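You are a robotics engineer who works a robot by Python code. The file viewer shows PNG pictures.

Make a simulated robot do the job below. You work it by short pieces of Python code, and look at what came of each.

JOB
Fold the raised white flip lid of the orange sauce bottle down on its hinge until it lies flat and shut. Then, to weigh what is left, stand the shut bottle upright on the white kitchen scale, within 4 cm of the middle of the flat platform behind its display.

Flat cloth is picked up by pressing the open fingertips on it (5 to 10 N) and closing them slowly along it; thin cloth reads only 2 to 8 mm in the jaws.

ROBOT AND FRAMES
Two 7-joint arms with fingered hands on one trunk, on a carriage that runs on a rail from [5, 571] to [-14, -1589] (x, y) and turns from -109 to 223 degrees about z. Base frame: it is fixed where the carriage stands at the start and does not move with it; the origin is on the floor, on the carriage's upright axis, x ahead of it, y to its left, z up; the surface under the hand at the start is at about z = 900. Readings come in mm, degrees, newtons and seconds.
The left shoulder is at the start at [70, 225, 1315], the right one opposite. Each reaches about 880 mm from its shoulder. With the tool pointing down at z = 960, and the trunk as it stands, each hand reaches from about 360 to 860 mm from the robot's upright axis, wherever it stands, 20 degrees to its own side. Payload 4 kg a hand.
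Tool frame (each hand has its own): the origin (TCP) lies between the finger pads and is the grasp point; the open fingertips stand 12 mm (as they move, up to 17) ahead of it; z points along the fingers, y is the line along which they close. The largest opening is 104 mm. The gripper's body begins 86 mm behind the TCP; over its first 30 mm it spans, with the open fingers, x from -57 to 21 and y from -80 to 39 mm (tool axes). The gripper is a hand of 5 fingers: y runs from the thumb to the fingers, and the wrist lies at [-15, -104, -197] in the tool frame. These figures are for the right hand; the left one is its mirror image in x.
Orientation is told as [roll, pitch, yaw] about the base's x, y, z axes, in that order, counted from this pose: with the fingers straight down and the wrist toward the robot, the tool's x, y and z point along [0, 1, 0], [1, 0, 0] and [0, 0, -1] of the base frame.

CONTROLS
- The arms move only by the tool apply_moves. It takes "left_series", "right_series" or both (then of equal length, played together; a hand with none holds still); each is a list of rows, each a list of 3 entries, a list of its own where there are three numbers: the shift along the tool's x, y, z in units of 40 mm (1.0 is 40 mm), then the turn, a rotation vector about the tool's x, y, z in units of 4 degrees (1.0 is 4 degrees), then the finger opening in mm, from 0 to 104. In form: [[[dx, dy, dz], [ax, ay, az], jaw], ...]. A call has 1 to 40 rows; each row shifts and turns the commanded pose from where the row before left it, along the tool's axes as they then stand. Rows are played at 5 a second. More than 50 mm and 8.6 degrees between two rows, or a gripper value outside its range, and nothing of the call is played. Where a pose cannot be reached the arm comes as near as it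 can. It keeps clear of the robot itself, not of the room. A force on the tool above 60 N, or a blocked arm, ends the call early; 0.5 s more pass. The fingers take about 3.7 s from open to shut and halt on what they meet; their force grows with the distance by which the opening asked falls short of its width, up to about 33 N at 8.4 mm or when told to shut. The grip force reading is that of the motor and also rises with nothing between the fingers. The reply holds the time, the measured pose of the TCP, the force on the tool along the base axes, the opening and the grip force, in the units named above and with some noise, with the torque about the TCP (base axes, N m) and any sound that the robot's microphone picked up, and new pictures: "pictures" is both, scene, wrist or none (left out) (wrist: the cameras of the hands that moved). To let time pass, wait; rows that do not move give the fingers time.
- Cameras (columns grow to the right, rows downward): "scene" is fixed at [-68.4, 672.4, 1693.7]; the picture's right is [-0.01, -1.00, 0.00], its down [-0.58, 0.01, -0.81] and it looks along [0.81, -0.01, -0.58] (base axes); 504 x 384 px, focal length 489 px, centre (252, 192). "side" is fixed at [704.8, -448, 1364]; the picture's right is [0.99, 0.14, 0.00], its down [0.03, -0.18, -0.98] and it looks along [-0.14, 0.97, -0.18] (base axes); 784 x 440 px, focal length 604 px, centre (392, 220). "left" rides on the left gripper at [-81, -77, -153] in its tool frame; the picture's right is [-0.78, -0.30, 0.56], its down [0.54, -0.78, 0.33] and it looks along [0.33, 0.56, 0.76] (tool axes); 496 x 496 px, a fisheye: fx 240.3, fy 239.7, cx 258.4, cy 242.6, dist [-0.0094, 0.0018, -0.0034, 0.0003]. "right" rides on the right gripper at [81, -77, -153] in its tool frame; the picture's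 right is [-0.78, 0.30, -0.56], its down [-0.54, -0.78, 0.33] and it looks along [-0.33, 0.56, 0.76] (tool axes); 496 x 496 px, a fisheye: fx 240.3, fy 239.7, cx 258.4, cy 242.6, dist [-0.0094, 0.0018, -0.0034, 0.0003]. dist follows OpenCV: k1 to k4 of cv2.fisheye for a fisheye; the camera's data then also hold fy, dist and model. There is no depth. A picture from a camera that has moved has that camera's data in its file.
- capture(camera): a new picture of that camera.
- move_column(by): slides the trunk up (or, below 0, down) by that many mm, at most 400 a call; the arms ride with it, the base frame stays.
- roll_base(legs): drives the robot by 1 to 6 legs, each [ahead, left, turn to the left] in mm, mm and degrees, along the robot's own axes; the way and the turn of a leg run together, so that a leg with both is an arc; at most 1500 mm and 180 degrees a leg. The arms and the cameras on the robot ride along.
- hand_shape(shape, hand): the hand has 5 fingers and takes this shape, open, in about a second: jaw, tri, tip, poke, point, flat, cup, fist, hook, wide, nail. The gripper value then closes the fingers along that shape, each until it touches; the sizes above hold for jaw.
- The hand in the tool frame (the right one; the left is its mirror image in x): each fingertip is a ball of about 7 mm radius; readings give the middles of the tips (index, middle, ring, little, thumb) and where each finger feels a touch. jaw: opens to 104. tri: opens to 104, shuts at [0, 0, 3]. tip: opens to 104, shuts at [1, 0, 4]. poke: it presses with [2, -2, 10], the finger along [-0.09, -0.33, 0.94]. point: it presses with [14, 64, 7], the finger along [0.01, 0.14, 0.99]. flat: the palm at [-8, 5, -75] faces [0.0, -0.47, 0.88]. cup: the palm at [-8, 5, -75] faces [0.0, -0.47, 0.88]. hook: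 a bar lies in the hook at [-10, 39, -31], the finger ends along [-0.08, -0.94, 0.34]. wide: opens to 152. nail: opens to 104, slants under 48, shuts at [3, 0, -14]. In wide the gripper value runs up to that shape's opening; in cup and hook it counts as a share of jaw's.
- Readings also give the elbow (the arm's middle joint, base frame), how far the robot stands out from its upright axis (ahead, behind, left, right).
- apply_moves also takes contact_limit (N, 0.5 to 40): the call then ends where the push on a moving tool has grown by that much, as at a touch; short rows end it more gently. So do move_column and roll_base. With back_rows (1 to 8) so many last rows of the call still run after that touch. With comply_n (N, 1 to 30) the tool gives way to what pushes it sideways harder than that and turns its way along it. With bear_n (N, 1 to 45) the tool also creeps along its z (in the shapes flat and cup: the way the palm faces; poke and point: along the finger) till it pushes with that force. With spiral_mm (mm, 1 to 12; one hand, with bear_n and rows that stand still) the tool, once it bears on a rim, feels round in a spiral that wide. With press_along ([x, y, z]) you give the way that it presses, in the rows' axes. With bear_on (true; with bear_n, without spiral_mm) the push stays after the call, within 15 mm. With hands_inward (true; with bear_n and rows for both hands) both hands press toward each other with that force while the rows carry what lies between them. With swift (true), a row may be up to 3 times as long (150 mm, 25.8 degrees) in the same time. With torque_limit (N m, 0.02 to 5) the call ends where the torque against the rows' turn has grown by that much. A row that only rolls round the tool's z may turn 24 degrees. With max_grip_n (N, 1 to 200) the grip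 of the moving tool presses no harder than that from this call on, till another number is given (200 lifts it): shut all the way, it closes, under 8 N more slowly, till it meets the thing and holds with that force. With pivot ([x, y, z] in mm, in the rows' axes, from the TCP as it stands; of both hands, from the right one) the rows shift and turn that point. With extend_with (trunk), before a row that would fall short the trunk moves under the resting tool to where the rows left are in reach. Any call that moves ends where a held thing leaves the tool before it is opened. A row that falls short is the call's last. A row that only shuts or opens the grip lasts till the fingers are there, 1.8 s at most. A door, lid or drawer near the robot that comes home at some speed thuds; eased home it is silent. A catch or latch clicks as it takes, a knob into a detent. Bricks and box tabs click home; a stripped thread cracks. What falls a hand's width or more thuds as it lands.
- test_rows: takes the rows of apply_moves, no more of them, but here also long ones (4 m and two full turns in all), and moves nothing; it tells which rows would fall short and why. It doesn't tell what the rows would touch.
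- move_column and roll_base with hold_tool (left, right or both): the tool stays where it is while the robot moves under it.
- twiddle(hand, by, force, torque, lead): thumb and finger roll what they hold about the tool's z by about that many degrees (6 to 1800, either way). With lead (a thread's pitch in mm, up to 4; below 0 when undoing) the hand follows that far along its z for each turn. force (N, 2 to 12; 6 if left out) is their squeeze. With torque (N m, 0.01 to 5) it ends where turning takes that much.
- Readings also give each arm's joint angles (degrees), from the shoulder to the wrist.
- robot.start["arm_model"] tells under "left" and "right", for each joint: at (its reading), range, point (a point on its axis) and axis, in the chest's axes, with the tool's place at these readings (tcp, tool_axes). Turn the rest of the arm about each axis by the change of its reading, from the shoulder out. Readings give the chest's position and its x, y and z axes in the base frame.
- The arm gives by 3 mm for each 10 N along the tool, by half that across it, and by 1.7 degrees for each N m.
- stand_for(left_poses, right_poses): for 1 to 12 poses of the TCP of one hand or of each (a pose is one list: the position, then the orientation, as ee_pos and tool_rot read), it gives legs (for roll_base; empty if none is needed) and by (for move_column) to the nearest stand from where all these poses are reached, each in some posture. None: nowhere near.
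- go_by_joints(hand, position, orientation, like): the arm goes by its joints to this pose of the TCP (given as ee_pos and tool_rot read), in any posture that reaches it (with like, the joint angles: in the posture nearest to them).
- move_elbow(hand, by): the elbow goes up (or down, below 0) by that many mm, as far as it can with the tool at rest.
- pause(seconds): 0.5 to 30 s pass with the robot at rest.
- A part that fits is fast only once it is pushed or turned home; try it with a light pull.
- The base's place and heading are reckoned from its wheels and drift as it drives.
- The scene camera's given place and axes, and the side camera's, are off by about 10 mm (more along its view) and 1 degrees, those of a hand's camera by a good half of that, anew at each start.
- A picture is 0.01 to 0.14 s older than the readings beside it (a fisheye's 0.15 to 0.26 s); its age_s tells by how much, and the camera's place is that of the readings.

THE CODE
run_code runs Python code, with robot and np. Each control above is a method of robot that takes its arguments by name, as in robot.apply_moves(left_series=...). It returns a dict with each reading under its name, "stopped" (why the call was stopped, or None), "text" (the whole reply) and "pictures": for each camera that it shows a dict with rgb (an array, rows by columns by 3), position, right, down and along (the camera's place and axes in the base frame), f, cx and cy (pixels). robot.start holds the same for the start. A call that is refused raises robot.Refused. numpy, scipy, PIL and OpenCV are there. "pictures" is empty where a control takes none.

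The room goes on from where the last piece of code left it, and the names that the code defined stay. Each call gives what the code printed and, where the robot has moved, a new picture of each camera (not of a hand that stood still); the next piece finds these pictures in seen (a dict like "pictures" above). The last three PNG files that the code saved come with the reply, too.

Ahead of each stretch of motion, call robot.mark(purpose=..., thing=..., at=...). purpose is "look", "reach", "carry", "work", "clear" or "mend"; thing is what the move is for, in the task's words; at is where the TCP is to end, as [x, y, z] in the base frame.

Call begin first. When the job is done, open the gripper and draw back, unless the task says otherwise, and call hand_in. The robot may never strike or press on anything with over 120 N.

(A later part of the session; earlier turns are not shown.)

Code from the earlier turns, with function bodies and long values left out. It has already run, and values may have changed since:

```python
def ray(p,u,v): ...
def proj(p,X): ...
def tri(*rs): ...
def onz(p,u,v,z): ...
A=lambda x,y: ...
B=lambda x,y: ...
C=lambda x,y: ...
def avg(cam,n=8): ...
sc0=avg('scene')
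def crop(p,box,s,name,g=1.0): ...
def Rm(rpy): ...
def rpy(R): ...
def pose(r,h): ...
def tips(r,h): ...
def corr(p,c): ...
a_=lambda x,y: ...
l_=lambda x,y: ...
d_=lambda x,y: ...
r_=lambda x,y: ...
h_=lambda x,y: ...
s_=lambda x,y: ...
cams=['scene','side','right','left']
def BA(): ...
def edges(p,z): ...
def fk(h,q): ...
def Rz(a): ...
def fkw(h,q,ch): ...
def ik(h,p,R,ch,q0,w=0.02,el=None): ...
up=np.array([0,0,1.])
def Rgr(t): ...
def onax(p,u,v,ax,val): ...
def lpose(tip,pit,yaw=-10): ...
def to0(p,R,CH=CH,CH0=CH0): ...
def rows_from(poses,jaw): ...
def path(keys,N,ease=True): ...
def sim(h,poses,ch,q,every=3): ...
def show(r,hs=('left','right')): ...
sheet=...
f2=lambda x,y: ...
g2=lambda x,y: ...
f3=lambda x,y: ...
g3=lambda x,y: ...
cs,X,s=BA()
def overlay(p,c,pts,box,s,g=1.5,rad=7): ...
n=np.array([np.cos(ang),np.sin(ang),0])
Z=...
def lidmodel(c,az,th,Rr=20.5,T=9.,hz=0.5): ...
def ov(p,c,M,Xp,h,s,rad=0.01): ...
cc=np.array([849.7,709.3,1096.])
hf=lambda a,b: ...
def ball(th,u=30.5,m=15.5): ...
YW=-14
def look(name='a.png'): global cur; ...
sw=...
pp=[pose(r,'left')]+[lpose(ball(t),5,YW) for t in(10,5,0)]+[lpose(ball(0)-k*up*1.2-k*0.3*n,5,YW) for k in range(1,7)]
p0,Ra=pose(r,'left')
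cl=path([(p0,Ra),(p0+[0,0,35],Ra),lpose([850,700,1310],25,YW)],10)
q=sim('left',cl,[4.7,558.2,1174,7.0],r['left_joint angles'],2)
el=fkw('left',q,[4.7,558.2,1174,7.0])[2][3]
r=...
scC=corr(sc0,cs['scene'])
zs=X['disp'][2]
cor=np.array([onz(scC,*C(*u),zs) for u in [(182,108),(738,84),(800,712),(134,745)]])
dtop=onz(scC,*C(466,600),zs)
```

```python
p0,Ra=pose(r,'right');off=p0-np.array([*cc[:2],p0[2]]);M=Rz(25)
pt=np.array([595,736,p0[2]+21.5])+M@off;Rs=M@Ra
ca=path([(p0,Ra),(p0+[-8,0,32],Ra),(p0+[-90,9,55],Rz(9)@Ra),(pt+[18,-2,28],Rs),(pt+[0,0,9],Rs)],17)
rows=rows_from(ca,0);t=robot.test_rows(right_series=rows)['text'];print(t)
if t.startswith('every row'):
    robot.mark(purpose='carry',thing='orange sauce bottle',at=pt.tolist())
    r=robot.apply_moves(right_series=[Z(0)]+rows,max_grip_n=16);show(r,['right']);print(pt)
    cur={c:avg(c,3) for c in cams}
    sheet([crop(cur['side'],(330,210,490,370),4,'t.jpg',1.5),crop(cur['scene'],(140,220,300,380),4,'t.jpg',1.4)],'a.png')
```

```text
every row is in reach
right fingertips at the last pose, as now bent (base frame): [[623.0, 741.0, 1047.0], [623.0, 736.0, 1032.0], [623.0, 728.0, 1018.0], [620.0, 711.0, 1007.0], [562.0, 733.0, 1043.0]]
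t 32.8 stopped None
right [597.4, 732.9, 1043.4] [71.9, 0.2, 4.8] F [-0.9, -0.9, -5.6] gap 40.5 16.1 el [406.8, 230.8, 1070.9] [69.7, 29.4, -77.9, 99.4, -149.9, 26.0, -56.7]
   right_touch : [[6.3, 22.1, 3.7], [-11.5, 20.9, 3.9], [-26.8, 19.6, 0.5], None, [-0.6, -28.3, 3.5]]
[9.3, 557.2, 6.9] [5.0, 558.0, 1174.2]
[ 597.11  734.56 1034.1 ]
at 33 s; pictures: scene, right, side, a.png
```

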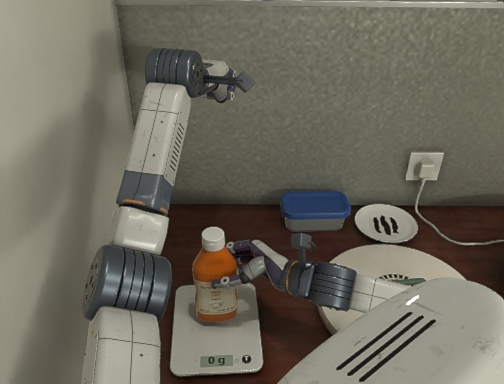

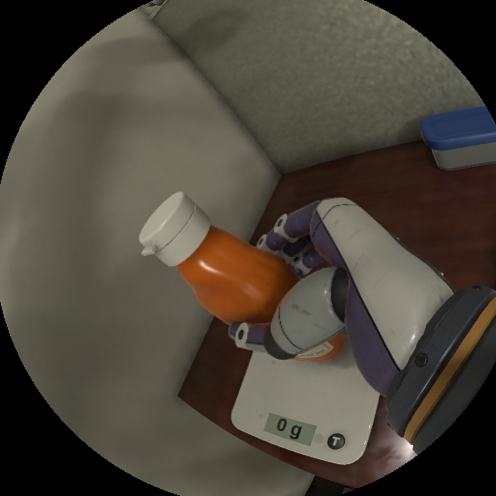

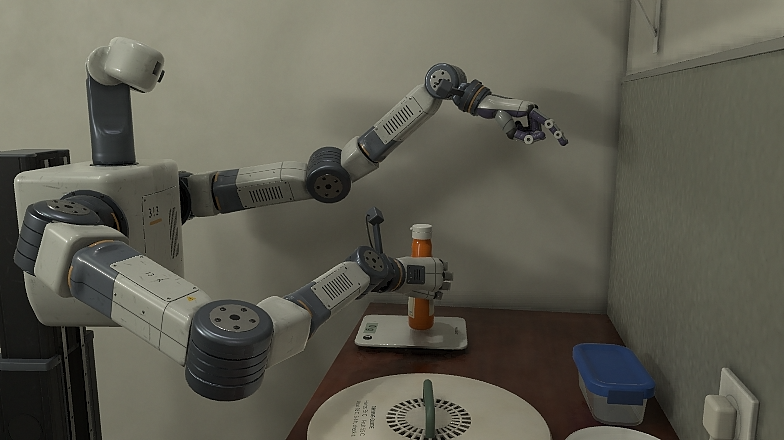

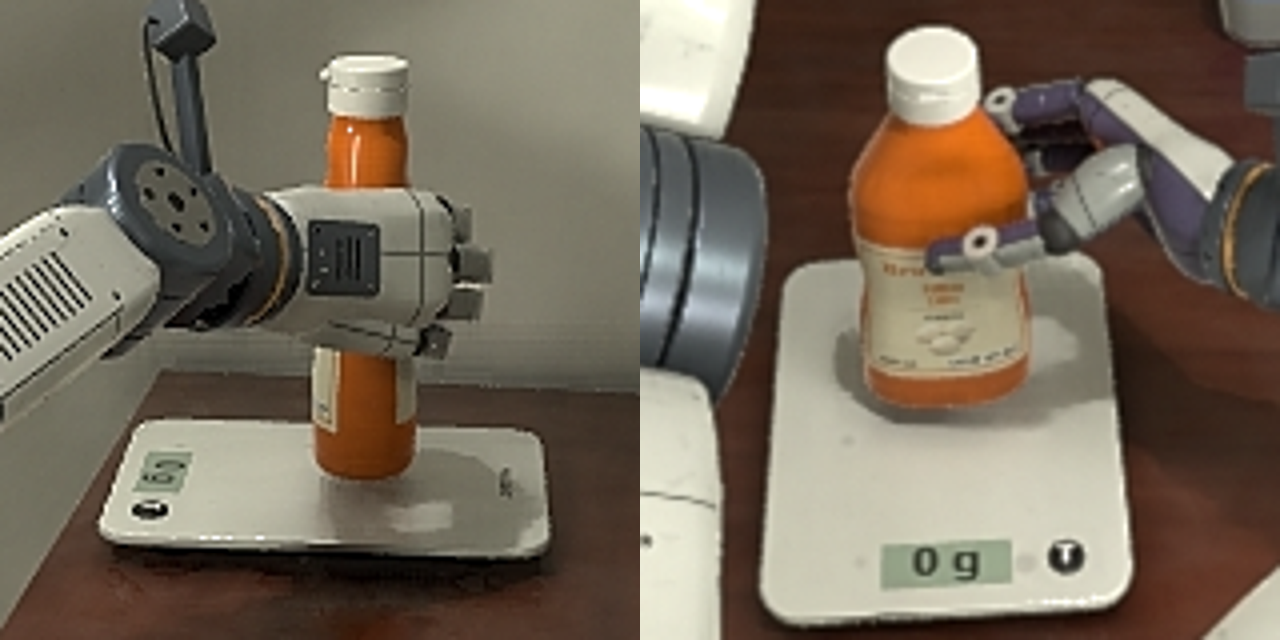

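```python
p0,Ra=pose(r,'right')
dn=[(p0,Ra)]+[(np.array([pt[0],pt[1],p0[2]-d]),Rs) for d in(3,5.5,7.5,9,10.2,11.4,12.6,13.8,15,16.2)]
r=robot.apply_moves(right_series=rows_from(dn,0),contact_limit=4);show(r,['right'])
```

```text
t 35.5 stopped stopped in row 10 (right hand): the force on the tool changed by as much as was asked; the commanded pose now lies on the row's line, as far along as the tool got
right [596.5, 735.2, 1030.4] [72.3, -0.4, 5.5] F [1.1, -0.3, -4.2] gap 40.8 16.1 el [399.3, 238.1, 1051.3] [65.7, 28.3, -75.2, 98.4, -150.3, 25.2, -60.5]
   right_touch : [[5.7, 22.1, 4.3], [-9.8, 21.3, 4.9], [-26.5, 20.1, 0.2], None, [0.8, -29.2, 3.4]]
   stopped in row 10 (right hand) : the force on the tool changed by as much as was asked; the commanded pose now lies on the row's line, as far along as the tool got
[9.3, 557.2, 6.9] [4.6, 557.8, 1174.0]
at 35 s; pictures: scene, right, side
```

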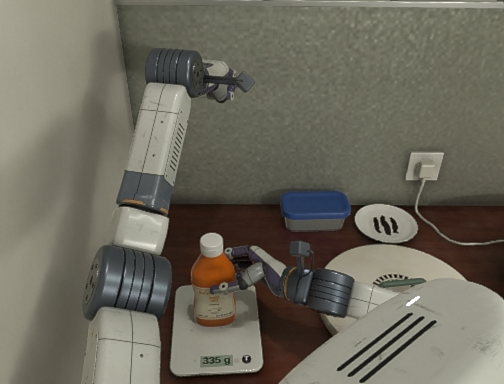

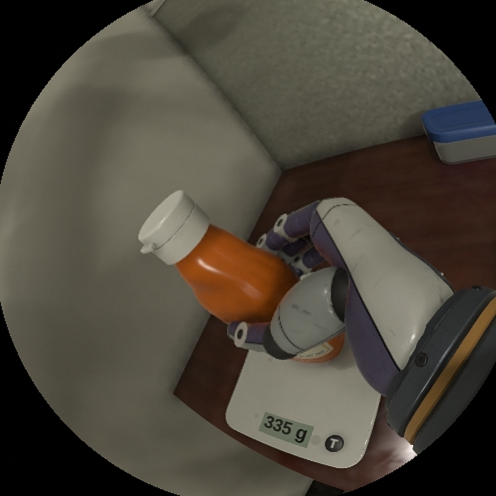

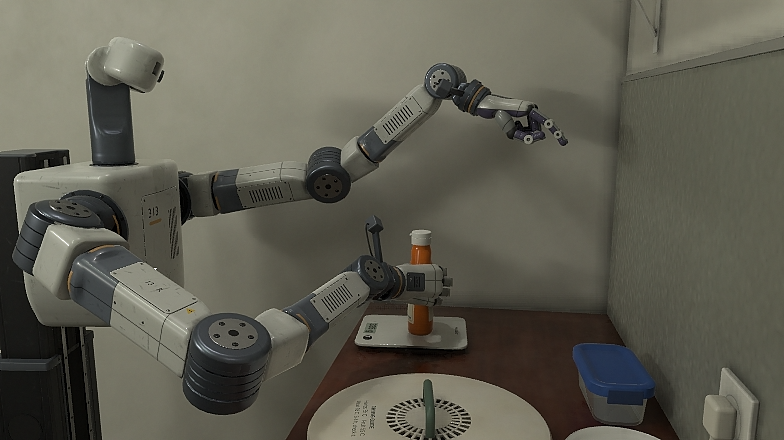

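```python
p0,Ra=pose(r,'right');p1=p0-0.8*up;pe=p1-135*Ra[:,2]+15*up
bk=path([(p1,Ra),(pe,Ra)],9)
sim('right',bk,[4.7,558.2,1174,7.0],r['right_joint angles'])
t=robot.test_rows(right_series=rows_from(bk,104))['text'];print(t)
robot.mark(purpose='clear',thing='orange sauce bottle',at=pe.tolist())
r=robot.apply_moves(right_series=rows_from([(p0,Ra),(p1,Ra)],44)+[Z(80)]);show(r,['right'])
if t.startswith('every row') and r['right_finger_gap']>70 and 'right_touch' not in r:
    r=robot.apply_moves(right_series=rows_from(bk,104));show(r)
cur={c:avg(c,4) for c in cams}
sheet([crop(cur['side'],(330,210,490,370),4,'t.jpg',1.5),crop(cur['scene'],(140,220,300,380),4,'t.jpg',1.4),crop(cur['right'],(100,200,260,360),4,'t.jpg',1.4)],'a.png',3)
```

```text
0 [  66.   29.  -75.   98. -150.   25.  -61.] 0.0 [ 400.  234. 1052.]
3 [  69.   35.  -77.  102. -145.   23.  -62.] 0.0 [ 394.  201. 1073.]
6 [  76.   44.  -82.  105. -135.   18.  -65.] 0.0 [ 378.  154. 1114.]
9 [  83.   50.  -89.  106. -126.   13.  -70.] 0.0 [ 364.  128. 1147.]
every row is in reach
right fingertips at the last pose, as now bent (base frame): [[633.0, 615.0, 1092.0], [634.0, 610.0, 1075.0], [634.0, 601.0, 1060.0], [632.0, 585.0, 1051.0], [574.0, 607.0, 1087.0]]
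t 36.8 stopped None
right [595.8, 735.1, 1029.7] [72.3, -0.4, 5.5] F [0.2, 0.3, 0.6] gap 83.5 0.2 el [400.7, 234.3, 1050.6] [65.5, 28.4, -75.2, 98.3, -150.3, 25.0, -60.5]
[9.3, 557.2, 6.9] [4.8, 557.7, 1174.8]
t 39.0 stopped None
left [800.5, 726.4, 1278.9] [-0.1, -24.3, -14.0] F [0.8, 0.3, 0.3] gap 96.3 0.0 el [380.4, 833.3, 1223.1] [95.2, 1.8, -26.9, 40.0, 36.4, -68.6, -0.5]
right [605.8, 607.3, 1086.2] [72.3, -0.4, 5.4] F [-0.2, 0.3, -0.3] gap 95.9 0.0 el [364.8, 128.6, 1146.8] [82.6, 49.8, -87.9, 106.8, -125.7, 13.7, -70.0]
[9.3, 557.2, 6.9] [4.7, 557.7, 1175.2]
at 45 s; pictures: scene, right, side, a.png
```

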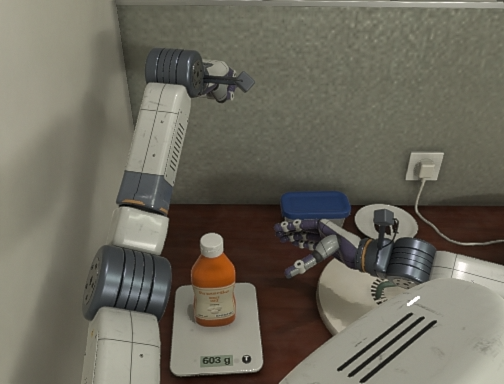

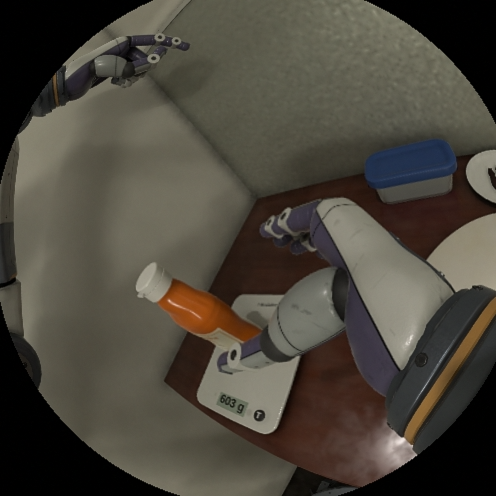

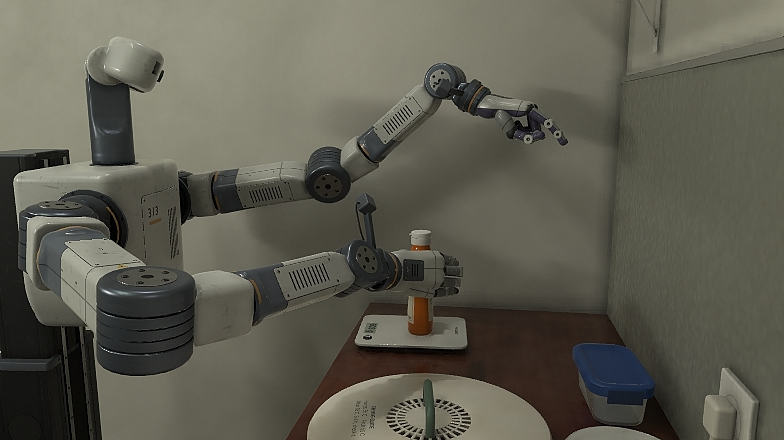

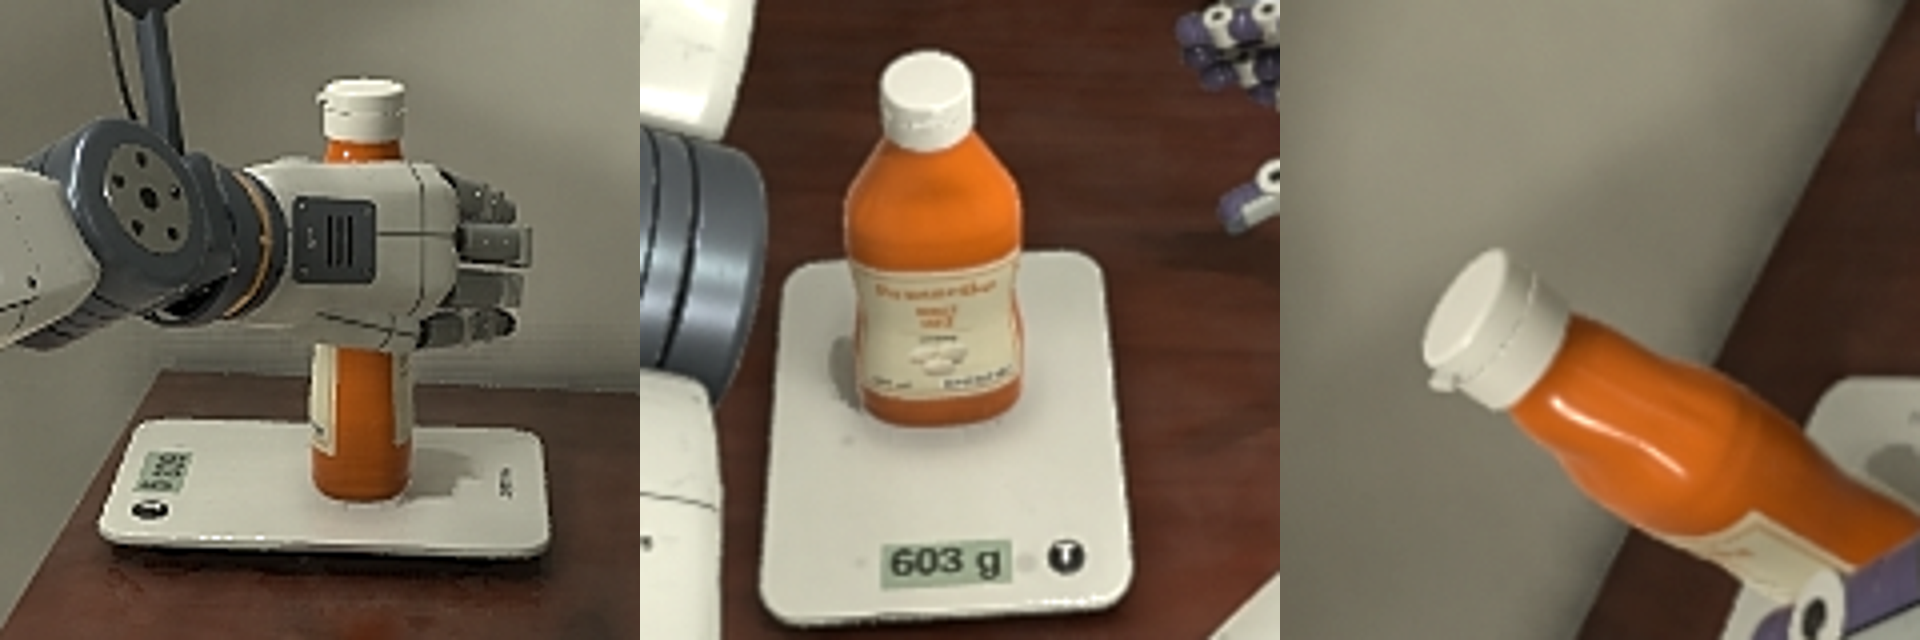

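```python
a=avg('side',4);b=avg('scene',4)
Xt,e=tri(ray(corr(a,cs['side']),330+365/4,210+87/4),ray(corr(b,cs['scene']),140+(927-640)/4,220+80/4));print(Xt,e,'offset',np.linalg.norm(Xt[:2]-[595.6,735.8]))
print(np.abs(a['rgb'][225:340,400:440].astype(int)-cur['side']['rgb'][225:340,400:440]).mean())
sheet([crop(a,(330,210,490,370),4,'t.jpg',1.5),crop(b,(140,220,300,380),4,'t.jpg',1.4)],'a.png')
```

```text
[ 594.76  735.92 1124.62] [0.2, 0.2] offset 0.8465446373111323
0.5082608695652174
at 49 s; pictures: a.png
```

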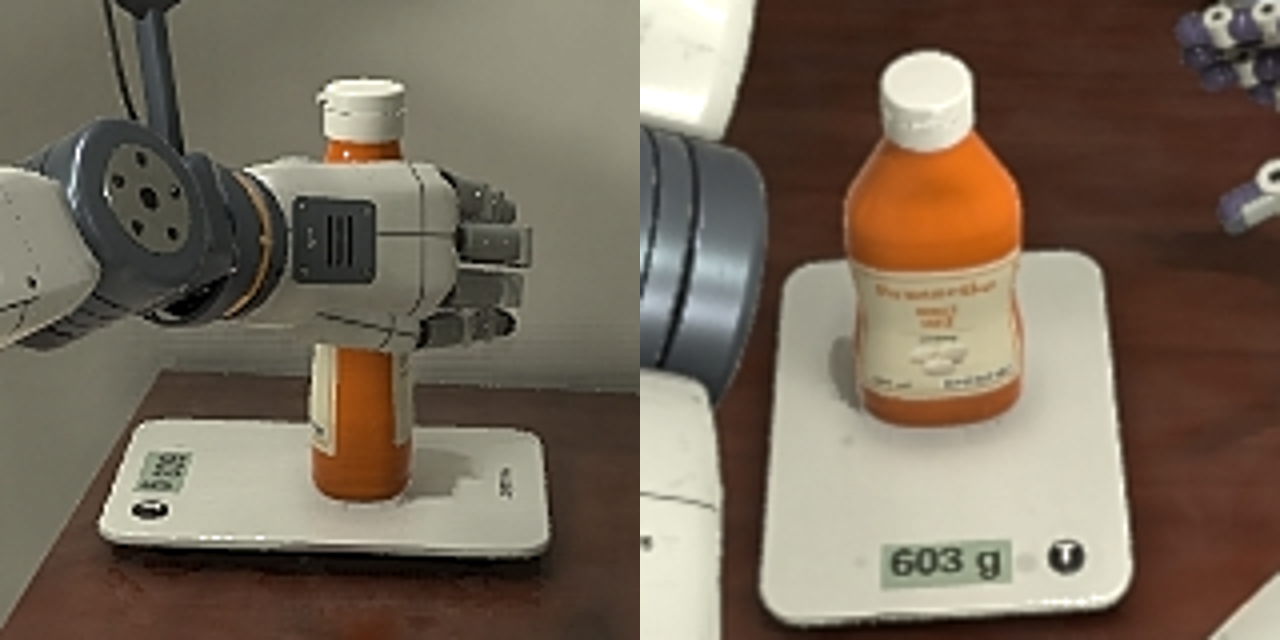

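Request:
hand_in()

```text
Handed in.
```

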